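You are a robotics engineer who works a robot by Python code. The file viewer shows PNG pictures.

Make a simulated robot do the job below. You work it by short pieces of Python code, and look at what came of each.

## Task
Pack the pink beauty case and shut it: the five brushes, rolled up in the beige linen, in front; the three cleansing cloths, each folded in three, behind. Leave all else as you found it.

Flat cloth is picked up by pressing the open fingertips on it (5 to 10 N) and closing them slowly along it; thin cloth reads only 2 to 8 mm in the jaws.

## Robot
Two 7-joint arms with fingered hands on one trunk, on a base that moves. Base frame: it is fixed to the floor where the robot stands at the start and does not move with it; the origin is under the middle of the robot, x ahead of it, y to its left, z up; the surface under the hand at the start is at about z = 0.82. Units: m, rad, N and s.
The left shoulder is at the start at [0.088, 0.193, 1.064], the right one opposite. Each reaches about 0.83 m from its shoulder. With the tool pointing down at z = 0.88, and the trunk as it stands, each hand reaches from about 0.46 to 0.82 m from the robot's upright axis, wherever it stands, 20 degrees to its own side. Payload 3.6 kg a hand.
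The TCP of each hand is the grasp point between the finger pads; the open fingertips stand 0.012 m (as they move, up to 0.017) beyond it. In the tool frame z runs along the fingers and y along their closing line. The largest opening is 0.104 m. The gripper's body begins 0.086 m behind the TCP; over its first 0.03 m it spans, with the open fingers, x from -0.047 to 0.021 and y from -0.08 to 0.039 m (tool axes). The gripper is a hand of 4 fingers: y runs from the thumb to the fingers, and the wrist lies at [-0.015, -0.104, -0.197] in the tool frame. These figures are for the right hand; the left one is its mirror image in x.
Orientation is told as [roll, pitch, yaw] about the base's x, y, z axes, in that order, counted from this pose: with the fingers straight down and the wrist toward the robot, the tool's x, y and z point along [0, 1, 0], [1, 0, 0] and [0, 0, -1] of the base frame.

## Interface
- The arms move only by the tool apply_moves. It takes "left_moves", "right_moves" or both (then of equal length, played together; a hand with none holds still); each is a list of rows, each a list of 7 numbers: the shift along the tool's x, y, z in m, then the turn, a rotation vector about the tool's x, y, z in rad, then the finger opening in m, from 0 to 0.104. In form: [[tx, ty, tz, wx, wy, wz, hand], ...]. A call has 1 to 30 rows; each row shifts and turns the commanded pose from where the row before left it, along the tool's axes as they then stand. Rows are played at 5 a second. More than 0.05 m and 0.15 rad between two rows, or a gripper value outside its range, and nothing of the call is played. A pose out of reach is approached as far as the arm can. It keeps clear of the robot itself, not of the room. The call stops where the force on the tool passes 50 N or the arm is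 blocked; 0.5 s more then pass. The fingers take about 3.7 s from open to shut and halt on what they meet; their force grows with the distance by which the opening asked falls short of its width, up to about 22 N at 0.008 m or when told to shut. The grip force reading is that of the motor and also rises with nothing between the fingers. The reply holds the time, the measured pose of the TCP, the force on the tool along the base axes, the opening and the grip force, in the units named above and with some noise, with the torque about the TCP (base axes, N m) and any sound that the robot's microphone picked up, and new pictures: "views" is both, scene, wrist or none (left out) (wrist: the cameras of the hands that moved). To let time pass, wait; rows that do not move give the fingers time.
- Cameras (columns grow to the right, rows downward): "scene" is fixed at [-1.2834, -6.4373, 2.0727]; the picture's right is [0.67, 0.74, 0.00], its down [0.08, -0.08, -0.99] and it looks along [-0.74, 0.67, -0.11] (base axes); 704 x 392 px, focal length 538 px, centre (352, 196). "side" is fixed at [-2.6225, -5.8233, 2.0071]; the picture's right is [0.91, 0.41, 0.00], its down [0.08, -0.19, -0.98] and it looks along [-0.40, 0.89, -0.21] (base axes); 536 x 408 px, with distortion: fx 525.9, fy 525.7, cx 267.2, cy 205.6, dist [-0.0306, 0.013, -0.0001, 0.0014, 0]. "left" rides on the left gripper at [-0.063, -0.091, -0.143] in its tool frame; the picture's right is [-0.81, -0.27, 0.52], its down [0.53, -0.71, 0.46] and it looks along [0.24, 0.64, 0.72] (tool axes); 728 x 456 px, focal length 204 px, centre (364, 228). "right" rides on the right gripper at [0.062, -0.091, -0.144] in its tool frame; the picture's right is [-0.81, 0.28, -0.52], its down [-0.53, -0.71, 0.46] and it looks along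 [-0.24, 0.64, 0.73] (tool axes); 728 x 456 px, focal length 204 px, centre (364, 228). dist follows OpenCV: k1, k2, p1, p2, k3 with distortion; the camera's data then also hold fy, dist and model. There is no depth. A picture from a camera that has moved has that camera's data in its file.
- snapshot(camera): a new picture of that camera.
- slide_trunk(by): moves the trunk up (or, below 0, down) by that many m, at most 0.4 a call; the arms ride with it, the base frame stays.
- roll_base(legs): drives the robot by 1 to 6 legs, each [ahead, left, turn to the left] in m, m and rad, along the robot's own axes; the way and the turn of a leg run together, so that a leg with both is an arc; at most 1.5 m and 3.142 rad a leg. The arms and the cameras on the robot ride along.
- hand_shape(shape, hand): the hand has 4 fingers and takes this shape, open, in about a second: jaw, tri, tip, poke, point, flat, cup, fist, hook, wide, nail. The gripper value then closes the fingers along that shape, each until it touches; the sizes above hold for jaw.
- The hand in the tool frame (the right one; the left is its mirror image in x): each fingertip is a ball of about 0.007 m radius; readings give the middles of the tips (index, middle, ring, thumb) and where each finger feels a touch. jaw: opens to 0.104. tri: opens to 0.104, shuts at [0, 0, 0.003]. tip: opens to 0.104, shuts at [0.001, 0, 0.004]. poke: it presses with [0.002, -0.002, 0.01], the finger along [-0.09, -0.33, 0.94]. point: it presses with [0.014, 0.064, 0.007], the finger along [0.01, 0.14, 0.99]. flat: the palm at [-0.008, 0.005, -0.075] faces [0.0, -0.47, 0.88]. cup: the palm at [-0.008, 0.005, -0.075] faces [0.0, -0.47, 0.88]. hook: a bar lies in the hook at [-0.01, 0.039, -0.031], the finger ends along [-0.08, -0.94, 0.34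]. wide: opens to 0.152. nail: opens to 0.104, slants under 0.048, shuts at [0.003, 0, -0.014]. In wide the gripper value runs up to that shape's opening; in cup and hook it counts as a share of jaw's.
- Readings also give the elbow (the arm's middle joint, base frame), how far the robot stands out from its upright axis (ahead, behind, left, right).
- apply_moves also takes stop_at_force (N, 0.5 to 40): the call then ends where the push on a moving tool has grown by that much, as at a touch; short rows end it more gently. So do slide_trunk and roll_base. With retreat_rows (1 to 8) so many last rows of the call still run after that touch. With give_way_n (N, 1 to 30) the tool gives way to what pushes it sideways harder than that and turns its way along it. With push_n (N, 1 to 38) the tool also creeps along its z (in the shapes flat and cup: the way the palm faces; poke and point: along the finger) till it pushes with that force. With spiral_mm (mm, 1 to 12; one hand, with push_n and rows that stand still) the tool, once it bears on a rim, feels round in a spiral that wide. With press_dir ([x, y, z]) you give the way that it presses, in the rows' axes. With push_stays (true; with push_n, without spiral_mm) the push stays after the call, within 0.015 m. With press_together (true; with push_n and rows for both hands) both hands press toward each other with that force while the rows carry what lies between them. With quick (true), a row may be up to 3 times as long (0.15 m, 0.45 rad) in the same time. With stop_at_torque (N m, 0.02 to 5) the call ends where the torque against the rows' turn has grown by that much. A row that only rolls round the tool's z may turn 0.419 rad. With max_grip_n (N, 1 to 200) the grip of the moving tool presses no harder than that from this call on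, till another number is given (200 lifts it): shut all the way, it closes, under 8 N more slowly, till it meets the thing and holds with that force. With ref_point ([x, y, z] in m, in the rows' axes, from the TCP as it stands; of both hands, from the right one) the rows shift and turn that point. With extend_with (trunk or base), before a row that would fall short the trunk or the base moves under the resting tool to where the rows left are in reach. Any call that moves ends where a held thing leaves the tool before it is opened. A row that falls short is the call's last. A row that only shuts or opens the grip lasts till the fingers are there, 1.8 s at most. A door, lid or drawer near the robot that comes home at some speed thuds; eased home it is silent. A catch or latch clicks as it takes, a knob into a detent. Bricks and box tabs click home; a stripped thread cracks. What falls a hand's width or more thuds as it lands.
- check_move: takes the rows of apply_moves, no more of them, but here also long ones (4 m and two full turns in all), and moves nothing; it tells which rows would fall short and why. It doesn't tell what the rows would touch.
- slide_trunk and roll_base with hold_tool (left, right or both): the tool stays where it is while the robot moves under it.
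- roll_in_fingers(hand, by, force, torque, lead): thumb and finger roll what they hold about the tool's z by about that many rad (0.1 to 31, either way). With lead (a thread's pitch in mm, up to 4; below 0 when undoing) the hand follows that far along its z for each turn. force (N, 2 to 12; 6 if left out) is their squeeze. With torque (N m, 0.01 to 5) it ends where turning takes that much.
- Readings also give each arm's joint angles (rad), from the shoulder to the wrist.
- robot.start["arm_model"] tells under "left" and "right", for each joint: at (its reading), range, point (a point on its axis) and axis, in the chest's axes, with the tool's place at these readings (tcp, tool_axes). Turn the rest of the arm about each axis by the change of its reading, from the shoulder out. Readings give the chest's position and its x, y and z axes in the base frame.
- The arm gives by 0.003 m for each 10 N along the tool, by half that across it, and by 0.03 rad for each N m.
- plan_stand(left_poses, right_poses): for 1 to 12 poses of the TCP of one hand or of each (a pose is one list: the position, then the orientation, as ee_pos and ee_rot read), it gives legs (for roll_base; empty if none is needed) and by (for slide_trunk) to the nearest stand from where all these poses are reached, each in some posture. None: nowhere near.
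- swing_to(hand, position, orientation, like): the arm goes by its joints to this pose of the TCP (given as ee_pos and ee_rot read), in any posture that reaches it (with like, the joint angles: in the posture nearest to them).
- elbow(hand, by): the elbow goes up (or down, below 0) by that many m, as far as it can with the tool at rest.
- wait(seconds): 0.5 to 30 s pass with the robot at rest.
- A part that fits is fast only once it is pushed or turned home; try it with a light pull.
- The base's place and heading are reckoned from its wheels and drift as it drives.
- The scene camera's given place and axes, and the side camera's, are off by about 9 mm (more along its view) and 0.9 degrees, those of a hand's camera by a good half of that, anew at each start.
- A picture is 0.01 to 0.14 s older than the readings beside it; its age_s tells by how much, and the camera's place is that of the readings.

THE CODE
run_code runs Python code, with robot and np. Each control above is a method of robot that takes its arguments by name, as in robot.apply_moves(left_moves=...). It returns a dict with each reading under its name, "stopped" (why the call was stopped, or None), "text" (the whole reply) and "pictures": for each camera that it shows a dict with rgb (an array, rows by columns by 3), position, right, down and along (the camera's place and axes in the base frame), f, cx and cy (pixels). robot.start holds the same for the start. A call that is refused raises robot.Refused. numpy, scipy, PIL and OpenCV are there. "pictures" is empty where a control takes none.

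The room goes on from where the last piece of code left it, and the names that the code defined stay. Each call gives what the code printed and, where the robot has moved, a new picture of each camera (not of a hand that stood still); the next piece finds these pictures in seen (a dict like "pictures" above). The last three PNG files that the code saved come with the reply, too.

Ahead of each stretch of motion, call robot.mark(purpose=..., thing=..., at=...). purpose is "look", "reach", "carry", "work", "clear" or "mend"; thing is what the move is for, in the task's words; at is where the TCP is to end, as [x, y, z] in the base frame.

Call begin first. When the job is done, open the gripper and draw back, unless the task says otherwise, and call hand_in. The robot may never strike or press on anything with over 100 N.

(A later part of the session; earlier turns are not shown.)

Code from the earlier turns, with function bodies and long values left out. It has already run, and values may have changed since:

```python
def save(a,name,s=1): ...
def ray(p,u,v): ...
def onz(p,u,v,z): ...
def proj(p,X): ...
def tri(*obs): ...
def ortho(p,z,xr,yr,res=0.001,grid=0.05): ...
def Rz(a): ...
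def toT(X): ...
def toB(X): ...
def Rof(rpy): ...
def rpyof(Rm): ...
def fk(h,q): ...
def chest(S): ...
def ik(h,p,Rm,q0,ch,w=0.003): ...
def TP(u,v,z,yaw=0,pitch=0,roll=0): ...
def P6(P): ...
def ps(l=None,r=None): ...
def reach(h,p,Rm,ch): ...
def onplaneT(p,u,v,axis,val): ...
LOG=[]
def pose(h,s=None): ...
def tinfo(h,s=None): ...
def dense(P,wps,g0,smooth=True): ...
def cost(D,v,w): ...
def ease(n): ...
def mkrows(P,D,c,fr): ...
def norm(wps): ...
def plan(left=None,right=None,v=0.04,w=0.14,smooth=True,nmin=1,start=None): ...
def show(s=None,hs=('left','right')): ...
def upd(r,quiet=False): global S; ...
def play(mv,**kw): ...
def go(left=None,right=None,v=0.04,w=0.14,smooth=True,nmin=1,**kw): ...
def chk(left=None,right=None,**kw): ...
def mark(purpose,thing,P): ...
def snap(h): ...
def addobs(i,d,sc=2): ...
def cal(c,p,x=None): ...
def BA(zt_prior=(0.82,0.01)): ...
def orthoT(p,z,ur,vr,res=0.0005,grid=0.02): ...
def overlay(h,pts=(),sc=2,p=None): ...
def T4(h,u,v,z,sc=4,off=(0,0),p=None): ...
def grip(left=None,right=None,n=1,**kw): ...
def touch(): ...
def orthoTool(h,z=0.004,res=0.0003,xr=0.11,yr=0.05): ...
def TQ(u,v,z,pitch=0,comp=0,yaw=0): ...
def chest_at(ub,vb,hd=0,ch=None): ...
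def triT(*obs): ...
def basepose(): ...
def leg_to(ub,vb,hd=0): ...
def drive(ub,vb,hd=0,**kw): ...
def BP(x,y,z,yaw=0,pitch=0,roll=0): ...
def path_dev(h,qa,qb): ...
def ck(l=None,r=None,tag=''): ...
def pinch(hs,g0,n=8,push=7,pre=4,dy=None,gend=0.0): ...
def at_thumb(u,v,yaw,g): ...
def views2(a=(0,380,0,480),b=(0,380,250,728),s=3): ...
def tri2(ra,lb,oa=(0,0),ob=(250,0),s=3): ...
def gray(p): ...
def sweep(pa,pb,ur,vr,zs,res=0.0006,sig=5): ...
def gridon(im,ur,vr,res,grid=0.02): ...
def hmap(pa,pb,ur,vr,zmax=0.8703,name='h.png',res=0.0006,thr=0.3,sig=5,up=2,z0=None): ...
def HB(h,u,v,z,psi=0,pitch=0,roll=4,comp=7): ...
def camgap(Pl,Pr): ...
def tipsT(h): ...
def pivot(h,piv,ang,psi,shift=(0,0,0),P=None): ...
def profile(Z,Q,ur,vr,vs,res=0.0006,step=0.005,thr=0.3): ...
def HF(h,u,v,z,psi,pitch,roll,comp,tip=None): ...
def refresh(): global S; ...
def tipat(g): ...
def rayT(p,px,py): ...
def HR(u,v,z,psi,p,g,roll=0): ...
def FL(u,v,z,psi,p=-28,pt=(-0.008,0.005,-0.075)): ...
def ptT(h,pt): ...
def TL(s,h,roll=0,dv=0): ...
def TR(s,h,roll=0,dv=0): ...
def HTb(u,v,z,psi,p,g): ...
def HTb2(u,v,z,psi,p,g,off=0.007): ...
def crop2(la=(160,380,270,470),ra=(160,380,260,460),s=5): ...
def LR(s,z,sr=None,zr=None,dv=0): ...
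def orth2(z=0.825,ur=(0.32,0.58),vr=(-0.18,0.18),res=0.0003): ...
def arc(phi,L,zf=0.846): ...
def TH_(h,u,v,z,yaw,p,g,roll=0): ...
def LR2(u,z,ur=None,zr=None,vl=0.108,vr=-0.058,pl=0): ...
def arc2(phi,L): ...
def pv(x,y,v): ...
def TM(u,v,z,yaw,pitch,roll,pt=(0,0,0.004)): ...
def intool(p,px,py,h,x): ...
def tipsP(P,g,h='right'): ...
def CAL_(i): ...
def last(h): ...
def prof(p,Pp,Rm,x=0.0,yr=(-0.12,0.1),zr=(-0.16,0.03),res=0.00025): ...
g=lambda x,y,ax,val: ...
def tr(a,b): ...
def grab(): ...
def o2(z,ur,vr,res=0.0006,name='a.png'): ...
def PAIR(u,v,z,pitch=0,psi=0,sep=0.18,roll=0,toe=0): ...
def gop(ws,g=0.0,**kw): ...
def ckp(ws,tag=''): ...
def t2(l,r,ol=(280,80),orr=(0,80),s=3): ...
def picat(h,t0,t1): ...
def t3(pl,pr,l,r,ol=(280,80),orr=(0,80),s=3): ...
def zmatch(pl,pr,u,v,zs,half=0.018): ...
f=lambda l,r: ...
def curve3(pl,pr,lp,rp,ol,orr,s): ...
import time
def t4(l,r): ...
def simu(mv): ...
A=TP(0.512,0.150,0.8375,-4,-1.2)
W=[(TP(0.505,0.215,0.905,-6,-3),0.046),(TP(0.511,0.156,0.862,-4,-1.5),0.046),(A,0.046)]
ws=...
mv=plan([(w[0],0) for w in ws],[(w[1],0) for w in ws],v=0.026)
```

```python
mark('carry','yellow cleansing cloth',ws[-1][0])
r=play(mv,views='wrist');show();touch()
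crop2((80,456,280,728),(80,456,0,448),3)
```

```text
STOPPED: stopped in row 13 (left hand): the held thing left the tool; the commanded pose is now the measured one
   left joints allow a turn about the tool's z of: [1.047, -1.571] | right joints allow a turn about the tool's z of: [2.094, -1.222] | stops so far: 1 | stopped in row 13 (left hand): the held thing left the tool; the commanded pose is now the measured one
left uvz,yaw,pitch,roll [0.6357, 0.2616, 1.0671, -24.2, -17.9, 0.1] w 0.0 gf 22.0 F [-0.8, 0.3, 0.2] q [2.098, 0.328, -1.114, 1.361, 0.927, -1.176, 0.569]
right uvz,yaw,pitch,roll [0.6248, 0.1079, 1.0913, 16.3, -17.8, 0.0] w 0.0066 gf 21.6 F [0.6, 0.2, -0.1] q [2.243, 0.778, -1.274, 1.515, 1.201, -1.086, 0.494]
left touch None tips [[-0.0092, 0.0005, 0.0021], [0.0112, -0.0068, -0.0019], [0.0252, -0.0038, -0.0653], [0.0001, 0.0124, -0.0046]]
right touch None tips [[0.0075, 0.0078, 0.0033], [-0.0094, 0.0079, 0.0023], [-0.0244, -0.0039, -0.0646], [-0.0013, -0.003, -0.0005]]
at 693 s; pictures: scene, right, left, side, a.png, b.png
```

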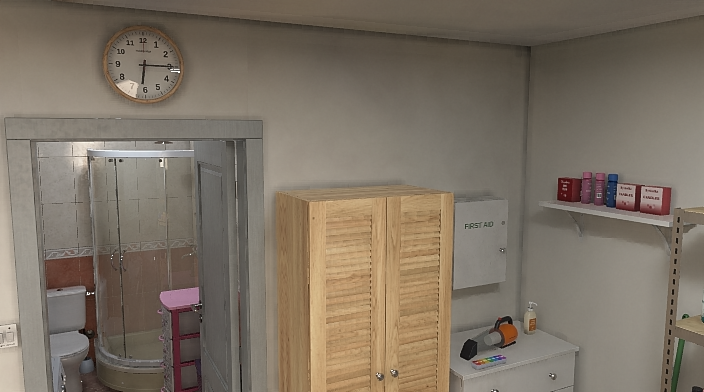

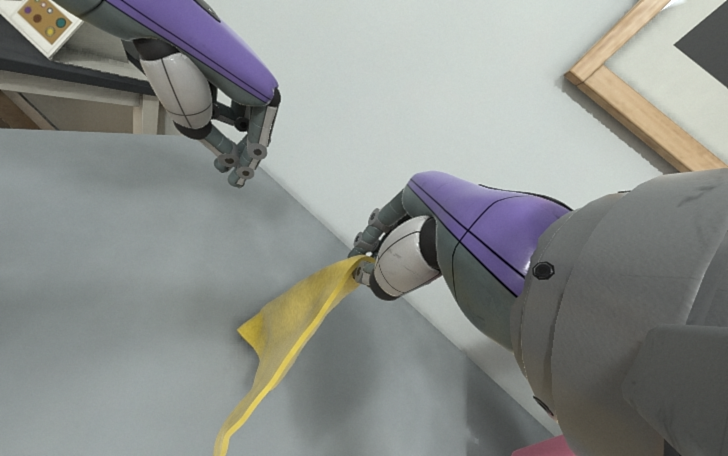

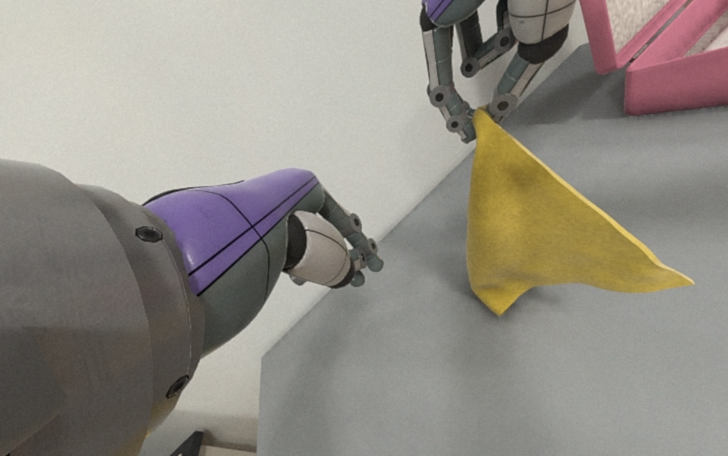

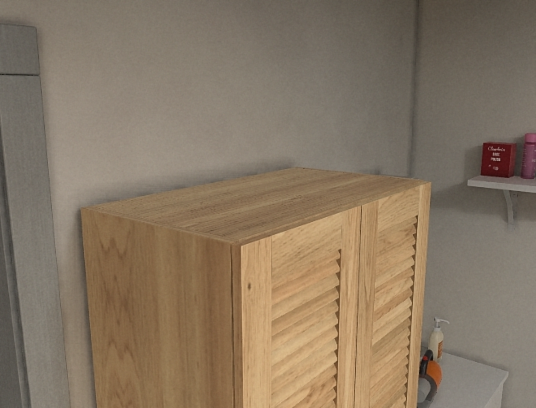

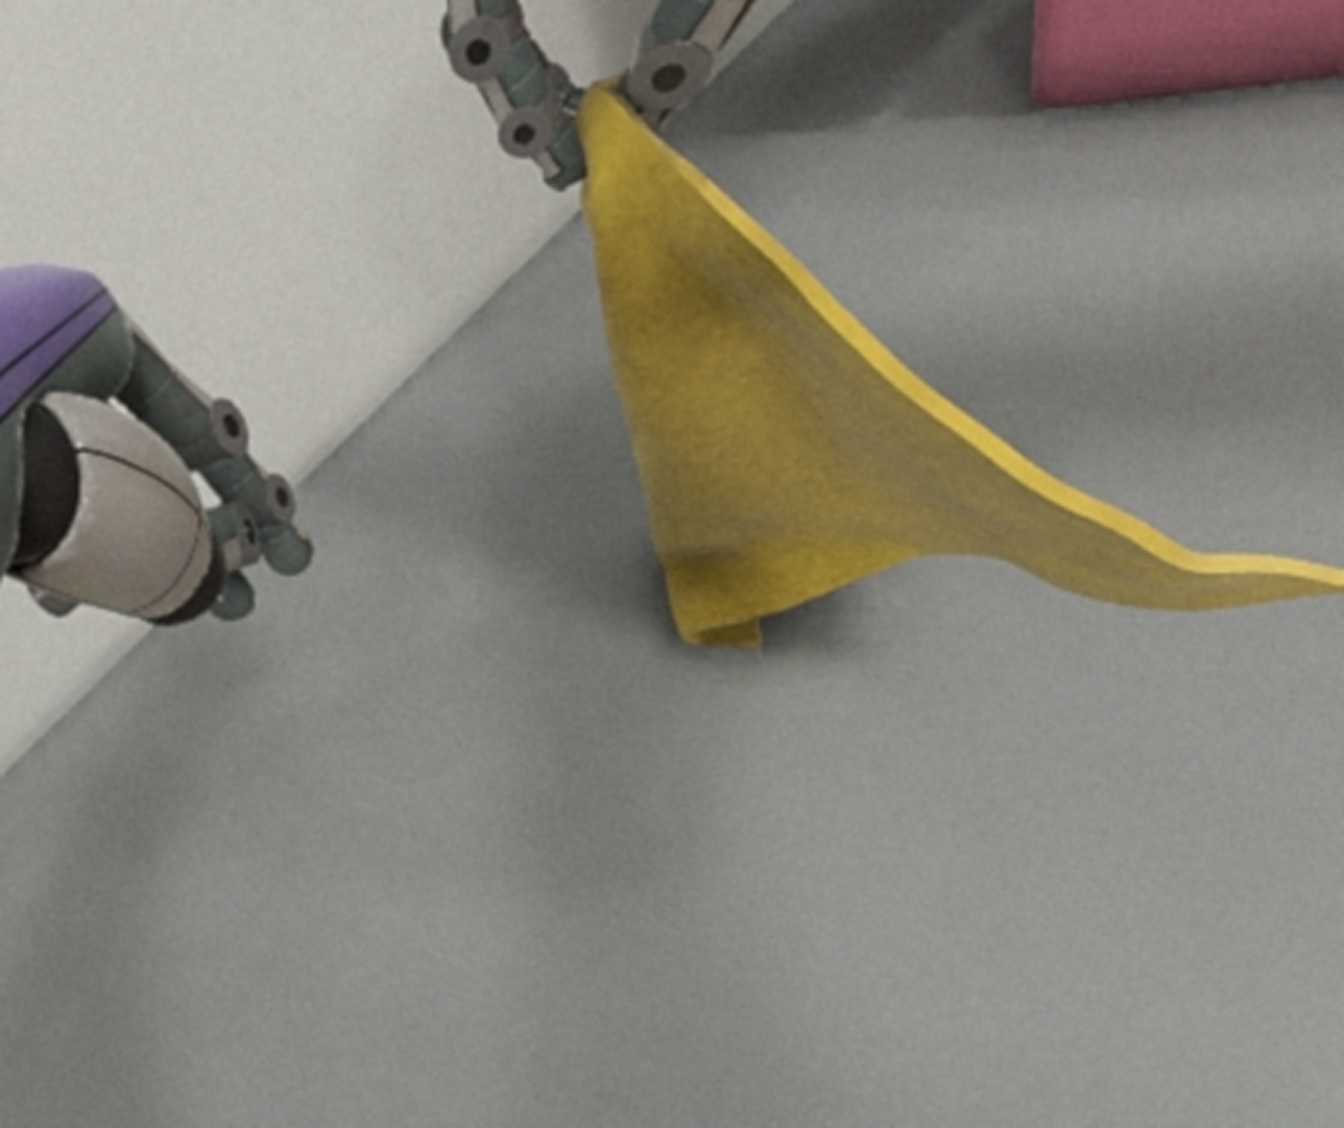

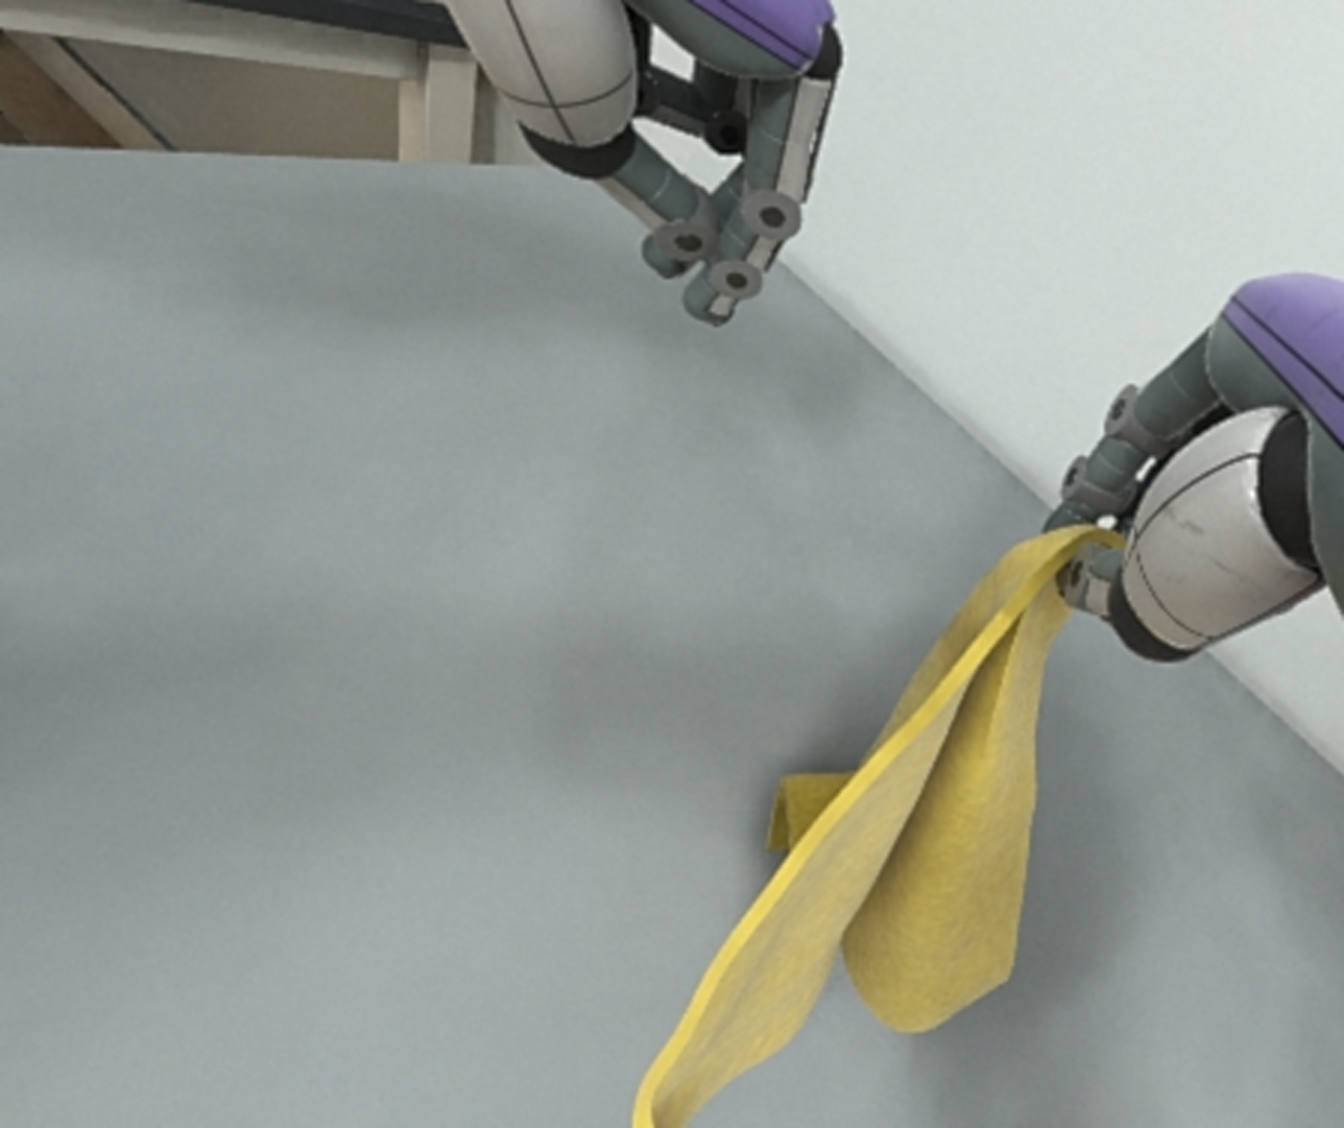

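```python
snap('left');snap('right')
crop2((80,456,280,728),(80,456,0,448),3)
for L in LOG[-3:]: print(L.get('time'),L['left_gripper_width'],L['left_fingertips'])
```

```text
None 0.0472 [[-0.0093, 0.0304, 0.0048], [0.0095, 0.0299, 0.0043], [0.0246, -0.0075, -0.0552], [0.0007, -0.0313, 0.0033]]
None 0.0094 [[-0.0079, 0.0103, 0.0035], [0.0097, 0.0082, 0.0016], [0.0252, -0.0038, -0.0653], [-0.0007, -0.0052, 0.0001]]
None 0.0 [[-0.0092, 0.0005, 0.0021], [0.0112, -0.0068, -0.0019], [0.0252, -0.0038, -0.0653], [0.0001, 0.0124, -0.0046]]
at 697 s; pictures: a.png, b.png
```

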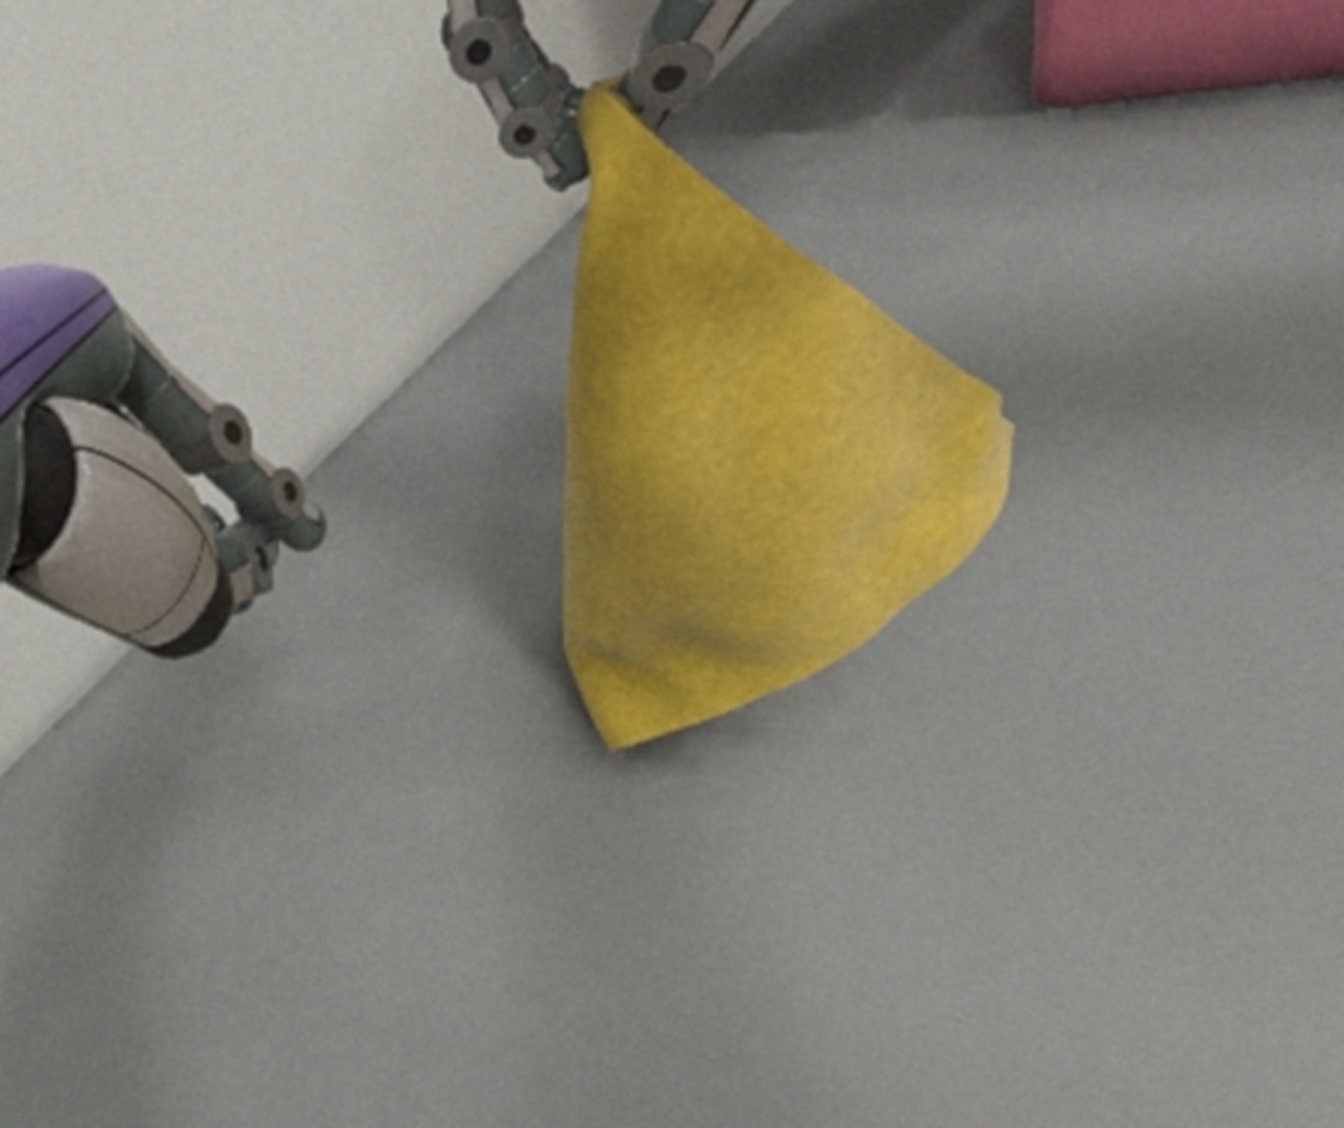

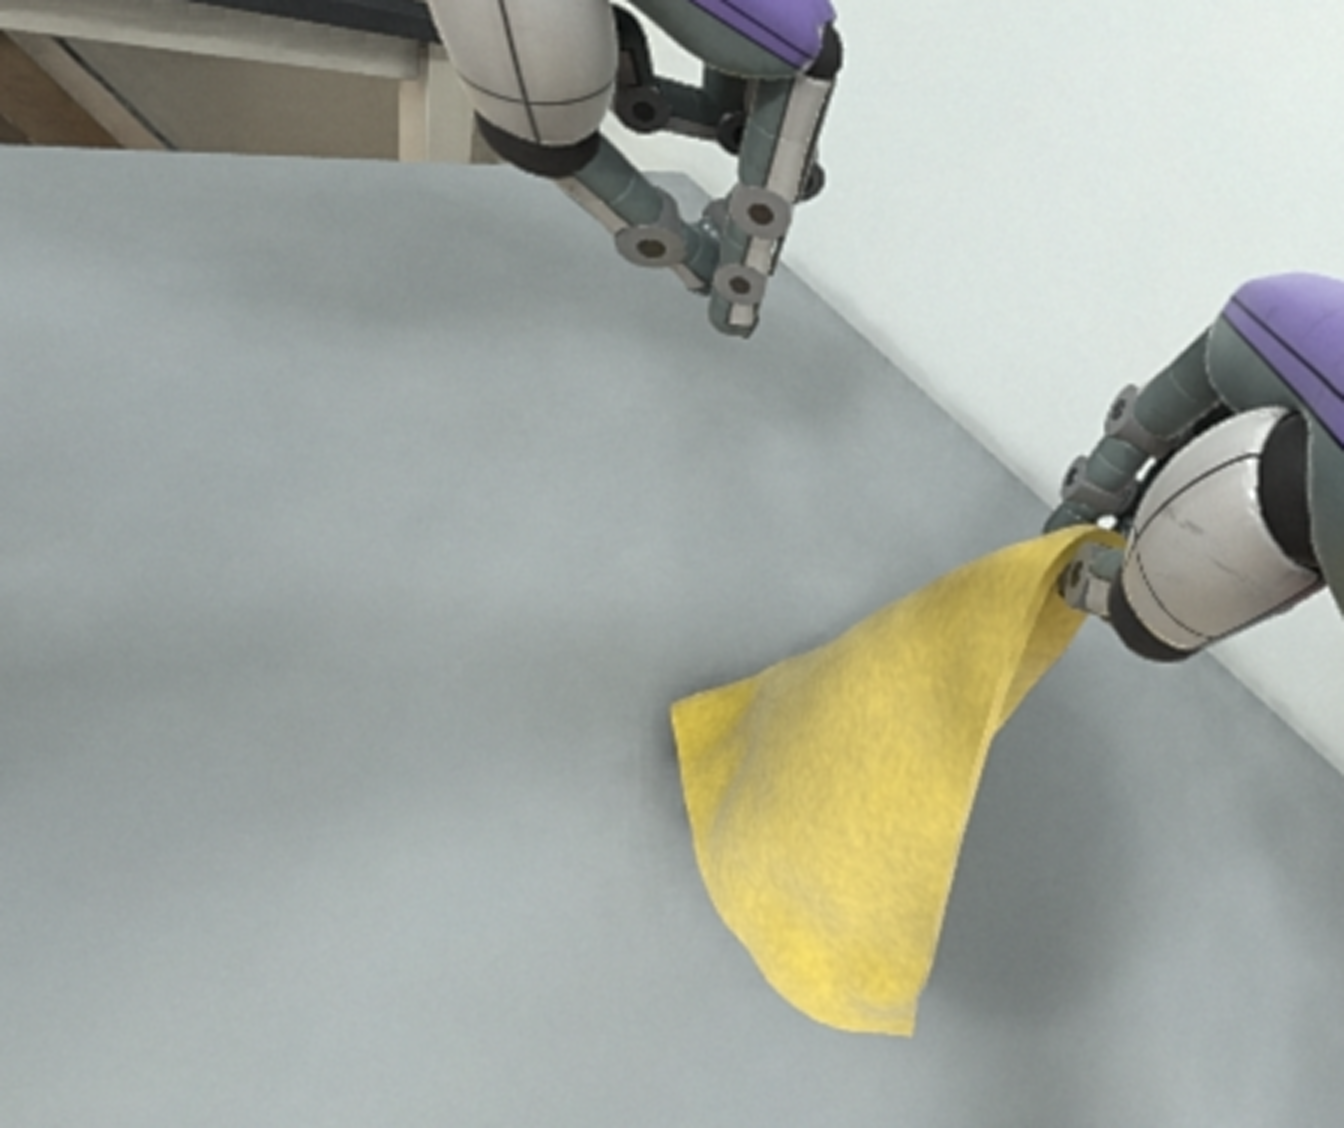

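```python
print('C3',t2((615,750),(672,705)))
for l in ((1000,395),(1013,425)):
    for r_ in ((912,1036),(918,1000)):
        print(l,r_,t2(l,r_))
a=last('left')['rgb'][170:290,540:660];b=last('right')['rgb'][340:456,230:350]
save(a,'a.png',8);save(b,'b.png',8)
print(toT(last('left')['position']),toT(last('right')['position']))
```

```text
C3 ([0.6373, 0.2032, 0.8317], 0.0004)
(1000, 395) (912, 1036) ([0.57, 0.042, 0.9367], 0.0027)
(1000, 395) (918, 1000) ([0.5713, 0.0485, 0.9451], 0.0012)
(1013, 425) (912, 1036) ([0.5724, 0.0362, 0.9171], 0.0011)
(1013, 425) (918, 1000) ([0.573, 0.0444, 0.9286], 0.0051)
[0.49401573 0.25757036 1.17555563] [0.48207443 0.1250515  1.20284329]
at 697 s; pictures: a.png, b.png
```

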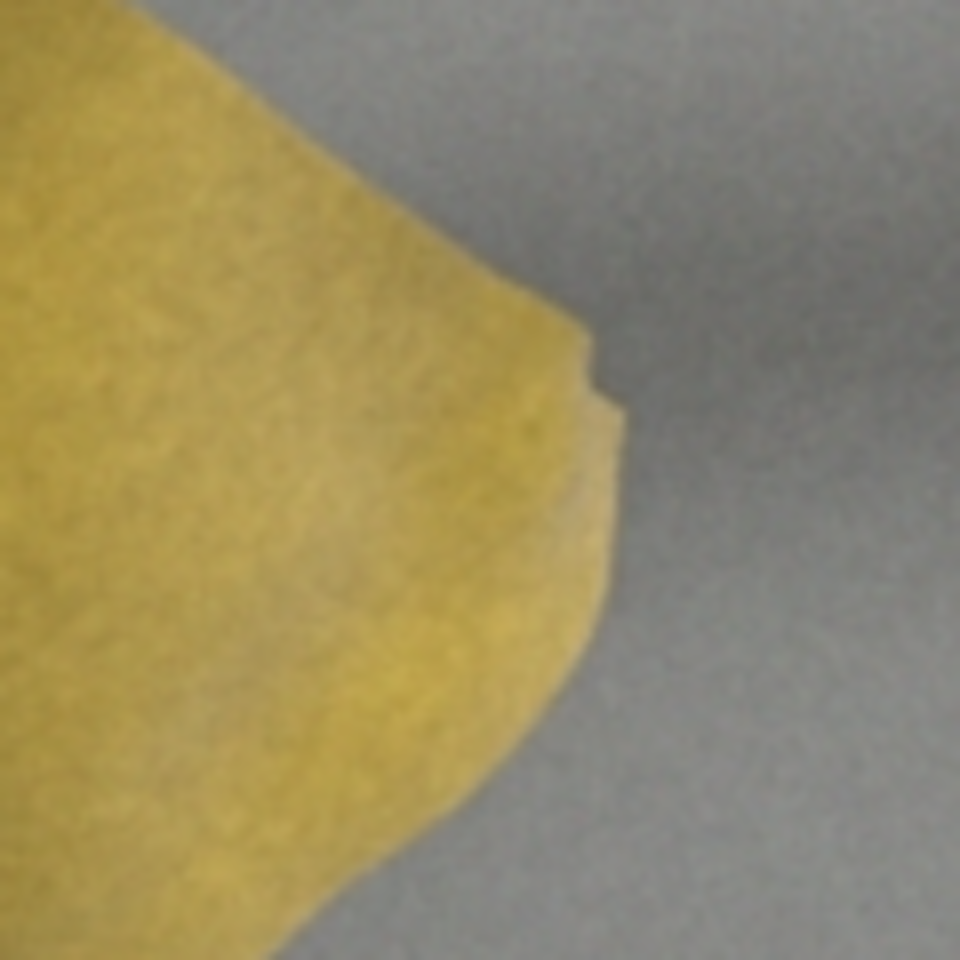

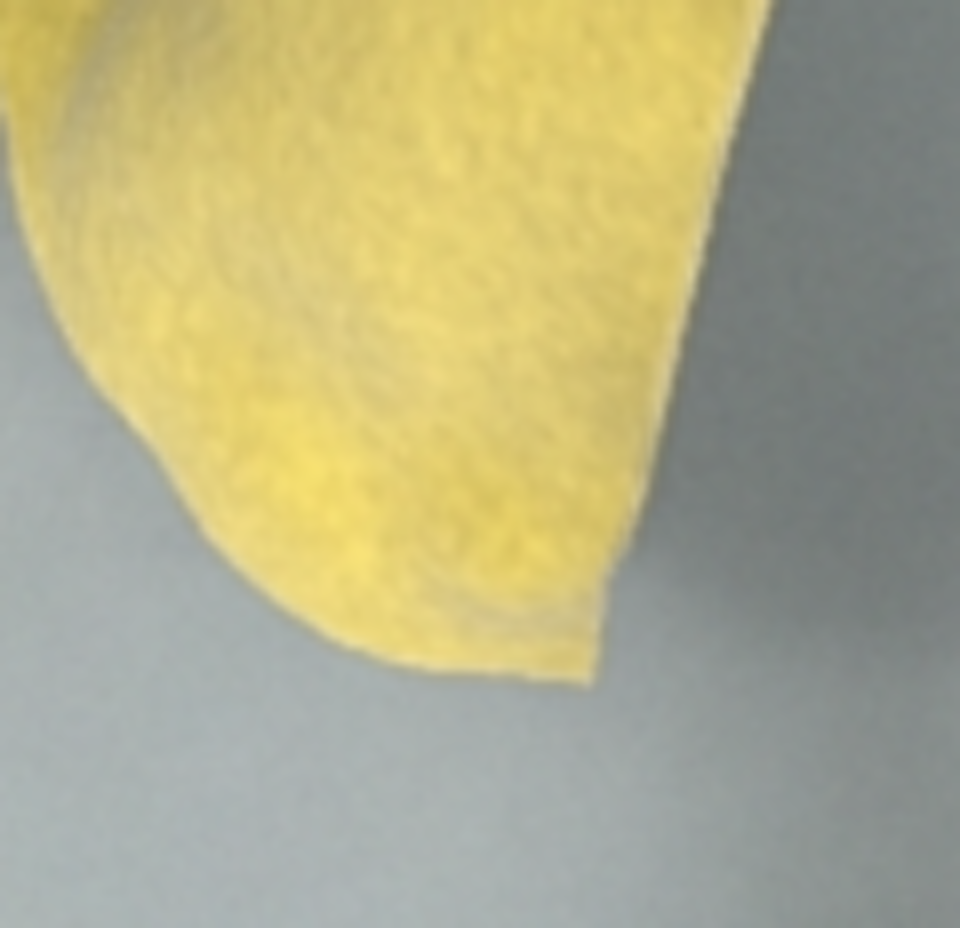

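```python
Lw=[(TP(0.58,0.35,1.04,-22,-12),0.03),(TP(0.51,0.42,0.985,-20,-6),0.043)]
Rw=[(TP(0.59,0.16,1.122,3,-15),0),(TP(0.535,0.225,1.128,-15,-10),0)]
ck(l=[w[0] for w in Lw],r=[w[0] for w in Rw])
mv=plan(Lw,Rw,v=0.025);print(simu(mv))
```

```text
| every row is in reach
[(0.16, 0.13), (0.169, 0.132), (0.18, 0.134), (0.191, 0.137), (0.2, 0.138), (0.208, 0.14), (0.216, 0.144), (0.225, 0.149), (0.233, 0.157), (0.24, 0.163), (0.243, 0.167)]
at 698 s; pictures: scene, side
```

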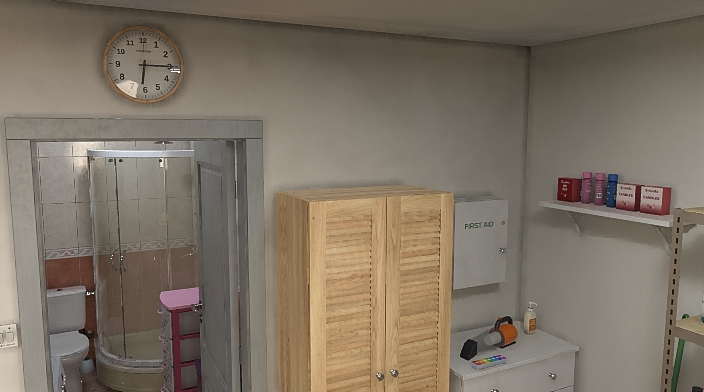

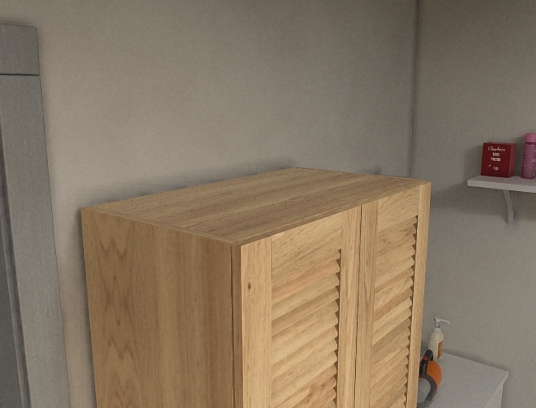

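```python
mark('mend','yellow cleansing cloth',Rw[-1][0])
r=play(mv,views='none');show();touch()
time.sleep(1.0);snap('left');snap('right')
crop2((0,456,280,728),(0,456,0,448),2)
```

```text
left joints allow a turn about the tool's z of: [3.142, -2.618] | right joints allow a turn about the tool's z of: [1.571, -2.443] | stops so far: 1
left uvz,yaw,pitch,roll [0.5103, 0.4199, 0.9854, -20.3, -6.2, -0.0] w 0.0421 gf 0.1 F [-1.2, 0.1, -0.1] q [1.892, 0.883, -1.044, 1.977, 1.087, -1.344, 0.667]
right uvz,yaw,pitch,roll [0.5347, 0.2256, 1.1284, -15.0, -10.0, 0.0] w 0.0066 gf 21.8 F [0.0, -0.1, 0.0] q [2.463, 0.398, -1.354, 1.63, 1.063, -1.785, 1.342]
left touch None tips [[-0.0091, 0.0282, 0.0036], [0.0096, 0.0278, 0.0036], [0.0252, -0.0074, -0.0556], [0.0, -0.03, 0.0035]]
right touch None tips [[0.0075, 0.0078, 0.0033], [-0.0094, 0.0079, 0.0023], [-0.0244, -0.0039, -0.0646], [-0.0013, -0.003, -0.0005]]
at 703 s; pictures: scene, right, left, side, a.png, b.png
```

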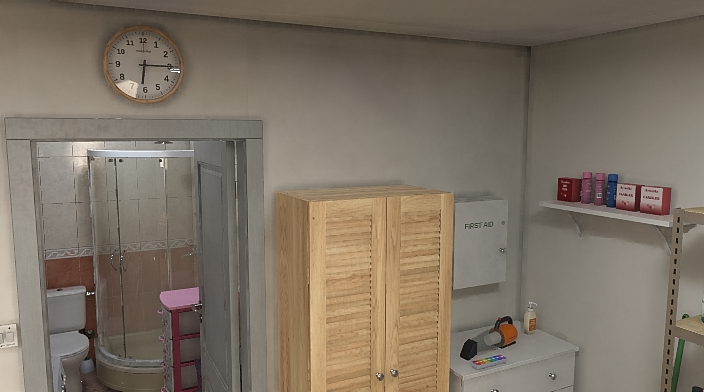

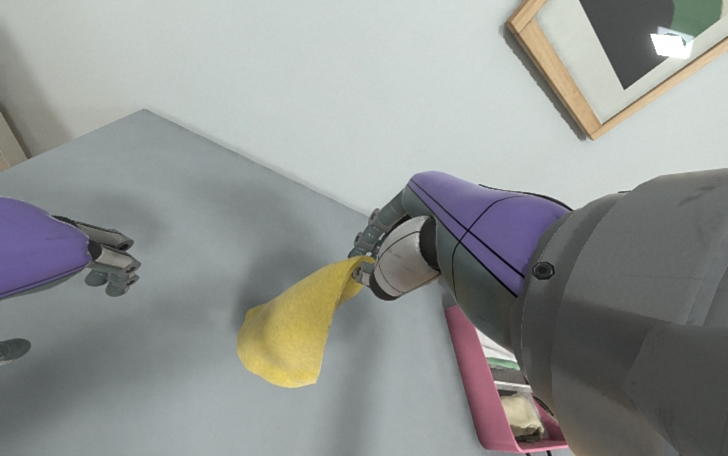

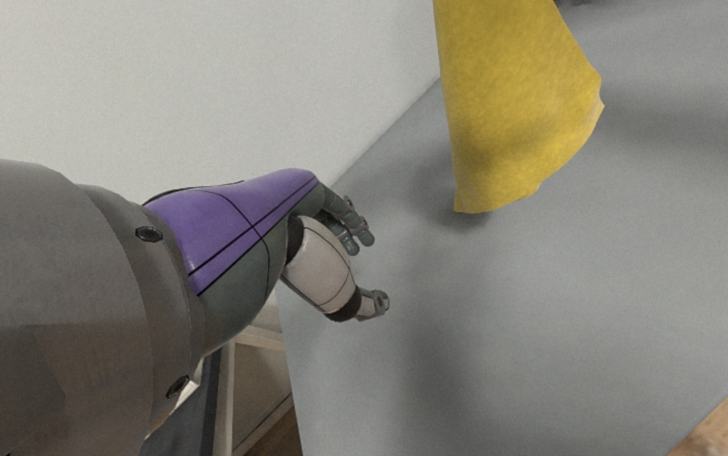

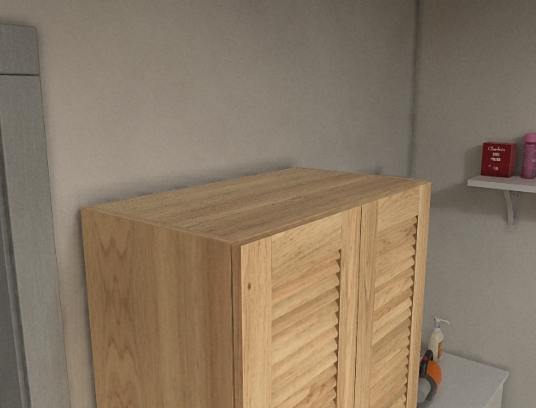

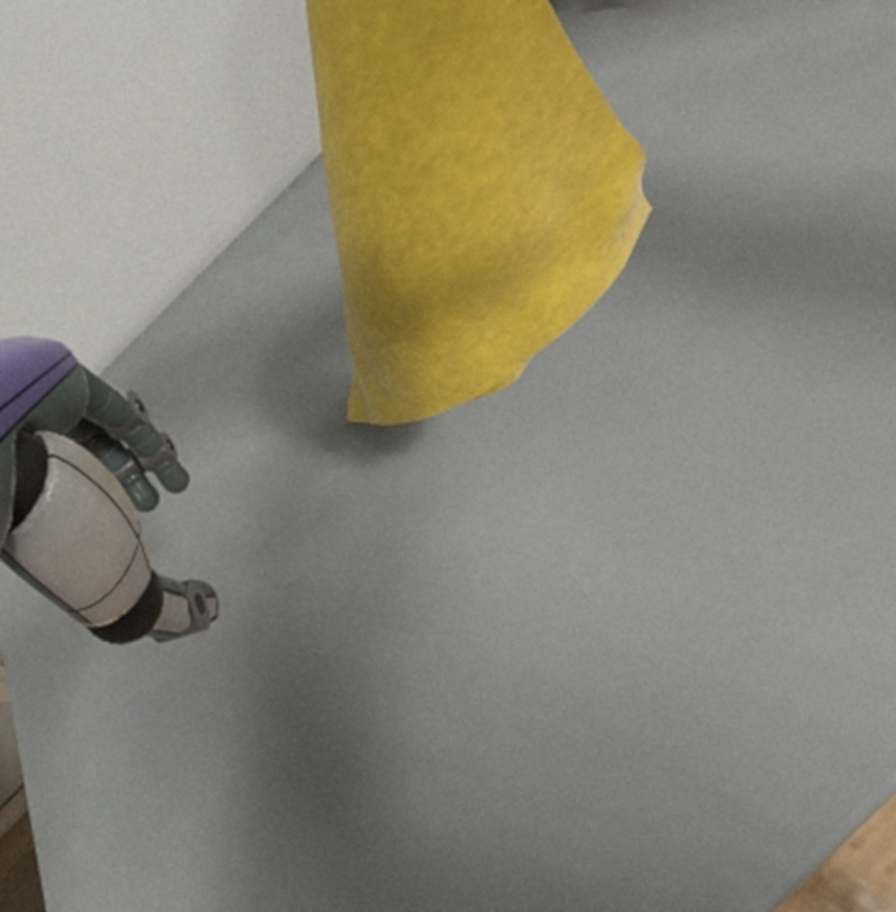

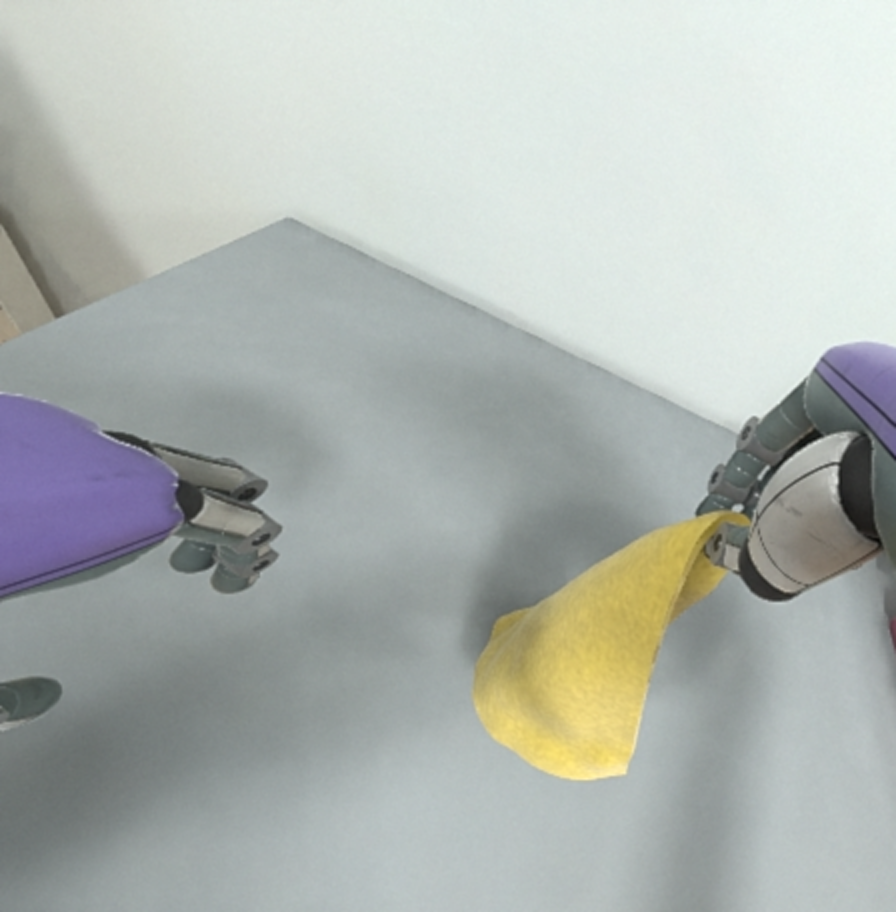

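```python
def t22(l,r): return t2(l,r,(280,0),(0,0),2)
print('C2',t22((652,209),(626,774)))
print('C2b',t22((645,160),(633,755)))
print('C3',t22((348,420),(497,618)))
print('mid',t22((600,295),(560,776)),t22((518,380),(495,740)),t22((450,412),(475,690)))
a=last('left')['rgb'][40:240,430:630];b=last('right')['rgb'][240:400,220:380]
save(a,'a.png',5);save(b,'b.png',6)
```

```text
C2 ([0.4665, 0.1889, 0.9589], 0.001)
C2b ([0.4715, 0.1945, 0.9823], 0.0009)
C3 ([0.5799, 0.2766, 0.8523], 0.0016)
mid ([0.4647, 0.2247, 0.9476], 0.0007) ([0.4791, 0.2601, 0.9268], 0.0057) ([0.5056, 0.2763, 0.9067], 0.0093)
at 703 s; pictures: a.png, b.png
```

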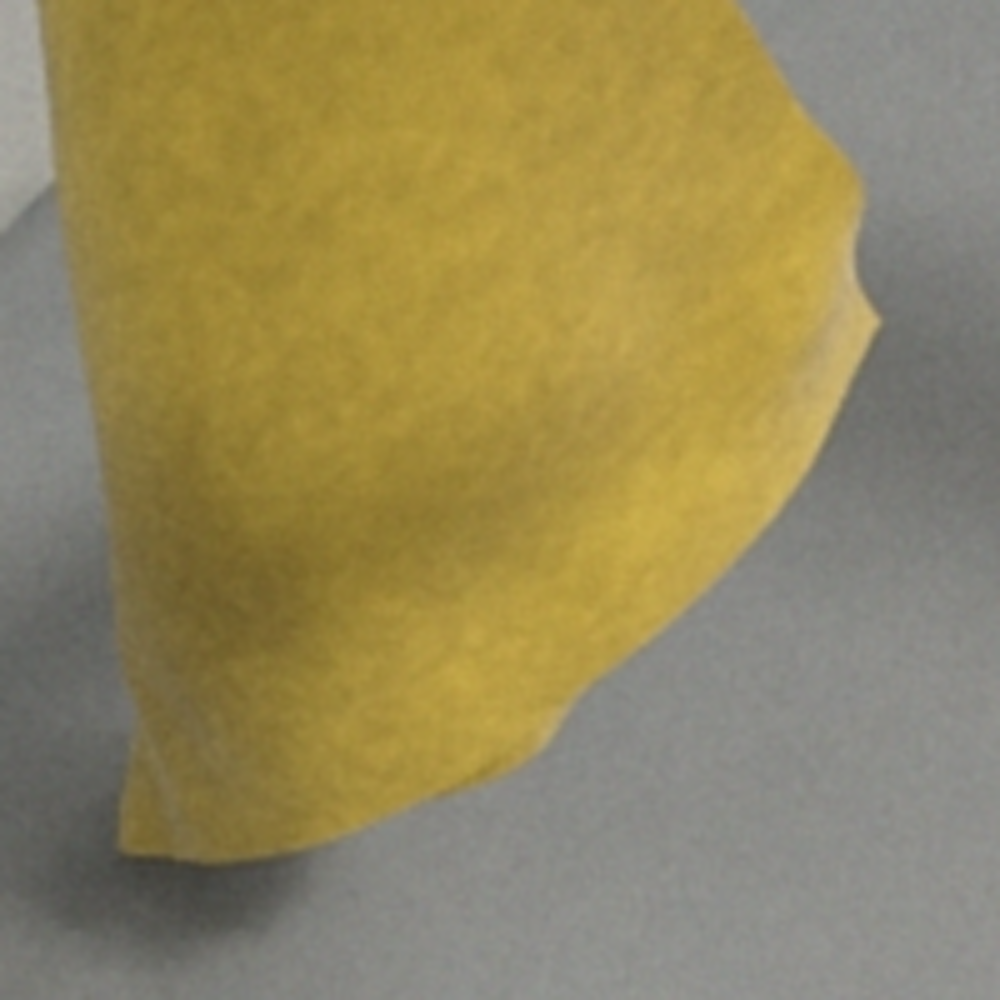

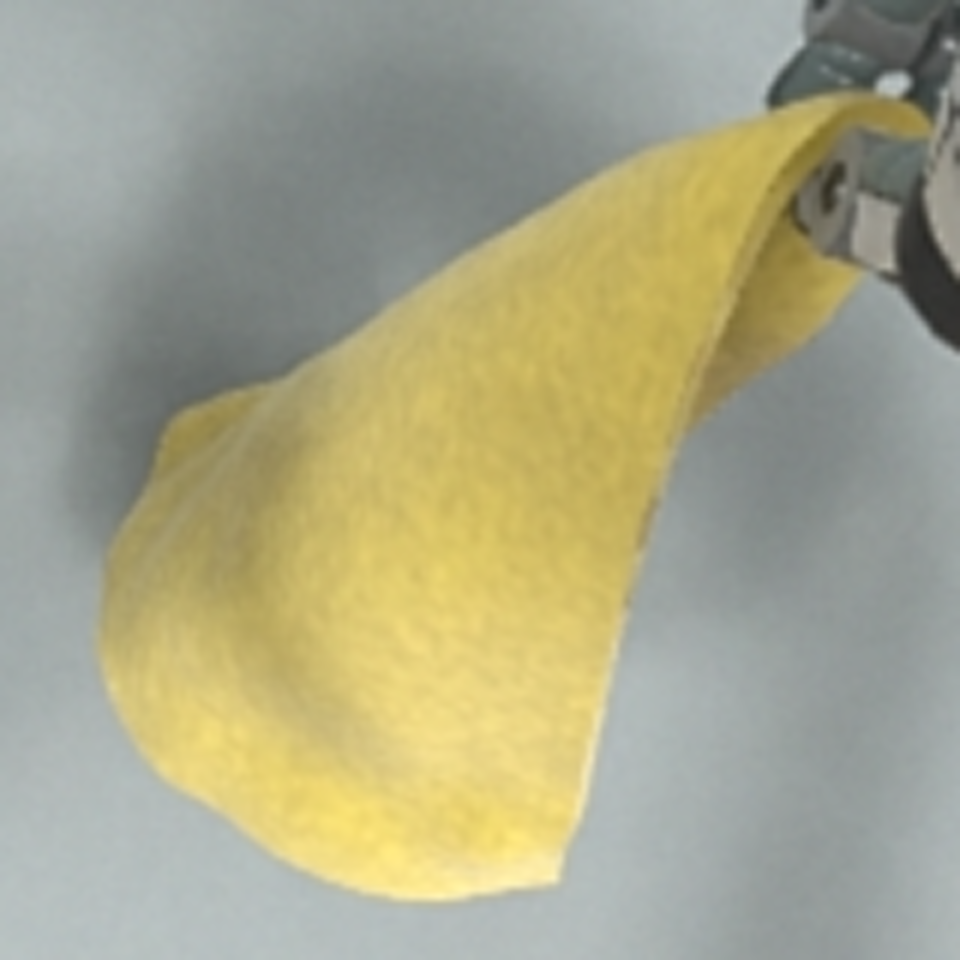

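```python
Rw=[(TP(0.542,0.212,1.07,-17,-8),0),(TP(0.568,0.172,1.00,-16,-6),0),(TP(0.604,0.112,0.952,0,-5),0),(TP(0.620,0.060,0.930,20,-5),0)]
Lw=[(TP(0.50,0.39,0.975,-16,-5),0.043),(TP(0.495,0.32,0.945,-10,-4),0.043)]
ck(l=[w[0] for w in Lw],r=[w[0] for w in Rw])
mv=plan(Lw,Rw,v=0.022);sm=simu(mv);print(sm)
if min(s[1] for s in sm)>0.08:
    mark('mend','yellow cleansing cloth',Rw[-1][0])
    r=play(mv,views='none');show()
    time.sleep(0.6);snap('left');snap('right')
    o2(0.824,(0.40,0.76),(-0.05,0.35),name='c.png')
```

```text
| every row is in reach
[(0.237, 0.161), (0.227, 0.149), (0.217, 0.137), (0.21, 0.127), (0.207, 0.122), (0.207, 0.122), (0.21, 0.126), (0.217, 0.132), (0.226, 0.142), (0.237, 0.153), (0.249, 0.167), (0.262, 0.183), (0.275, 0.201), (0.285, 0.218), (0.289, 0.226)]
   left joints allow a turn about the tool's z of: [3.491, -2.269] | right joints allow a turn about the tool's z of: [2.094, -1.047] | stops so far: 1
left uvz,yaw,pitch,roll [0.4954, 0.3204, 0.9445, -9.7, -4.1, 0.1] w 0.0421 gf 0.0 F [-0.9, 0.1, 0.9] q [1.892, 0.574, -1.189, 1.988, 0.82, -1.571, 1.089]
right uvz,yaw,pitch,roll [0.6205, 0.0597, 0.9295, 20.1, -4.9, 0.2] w 0.0062 gf 21.8 F [0.1, 0.0, 0.3] q [2.061, 0.827, -1.414, 1.398, 1.337, -0.949, 0.255]
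at 707 s; pictures: scene, right, left, side, c.png
```

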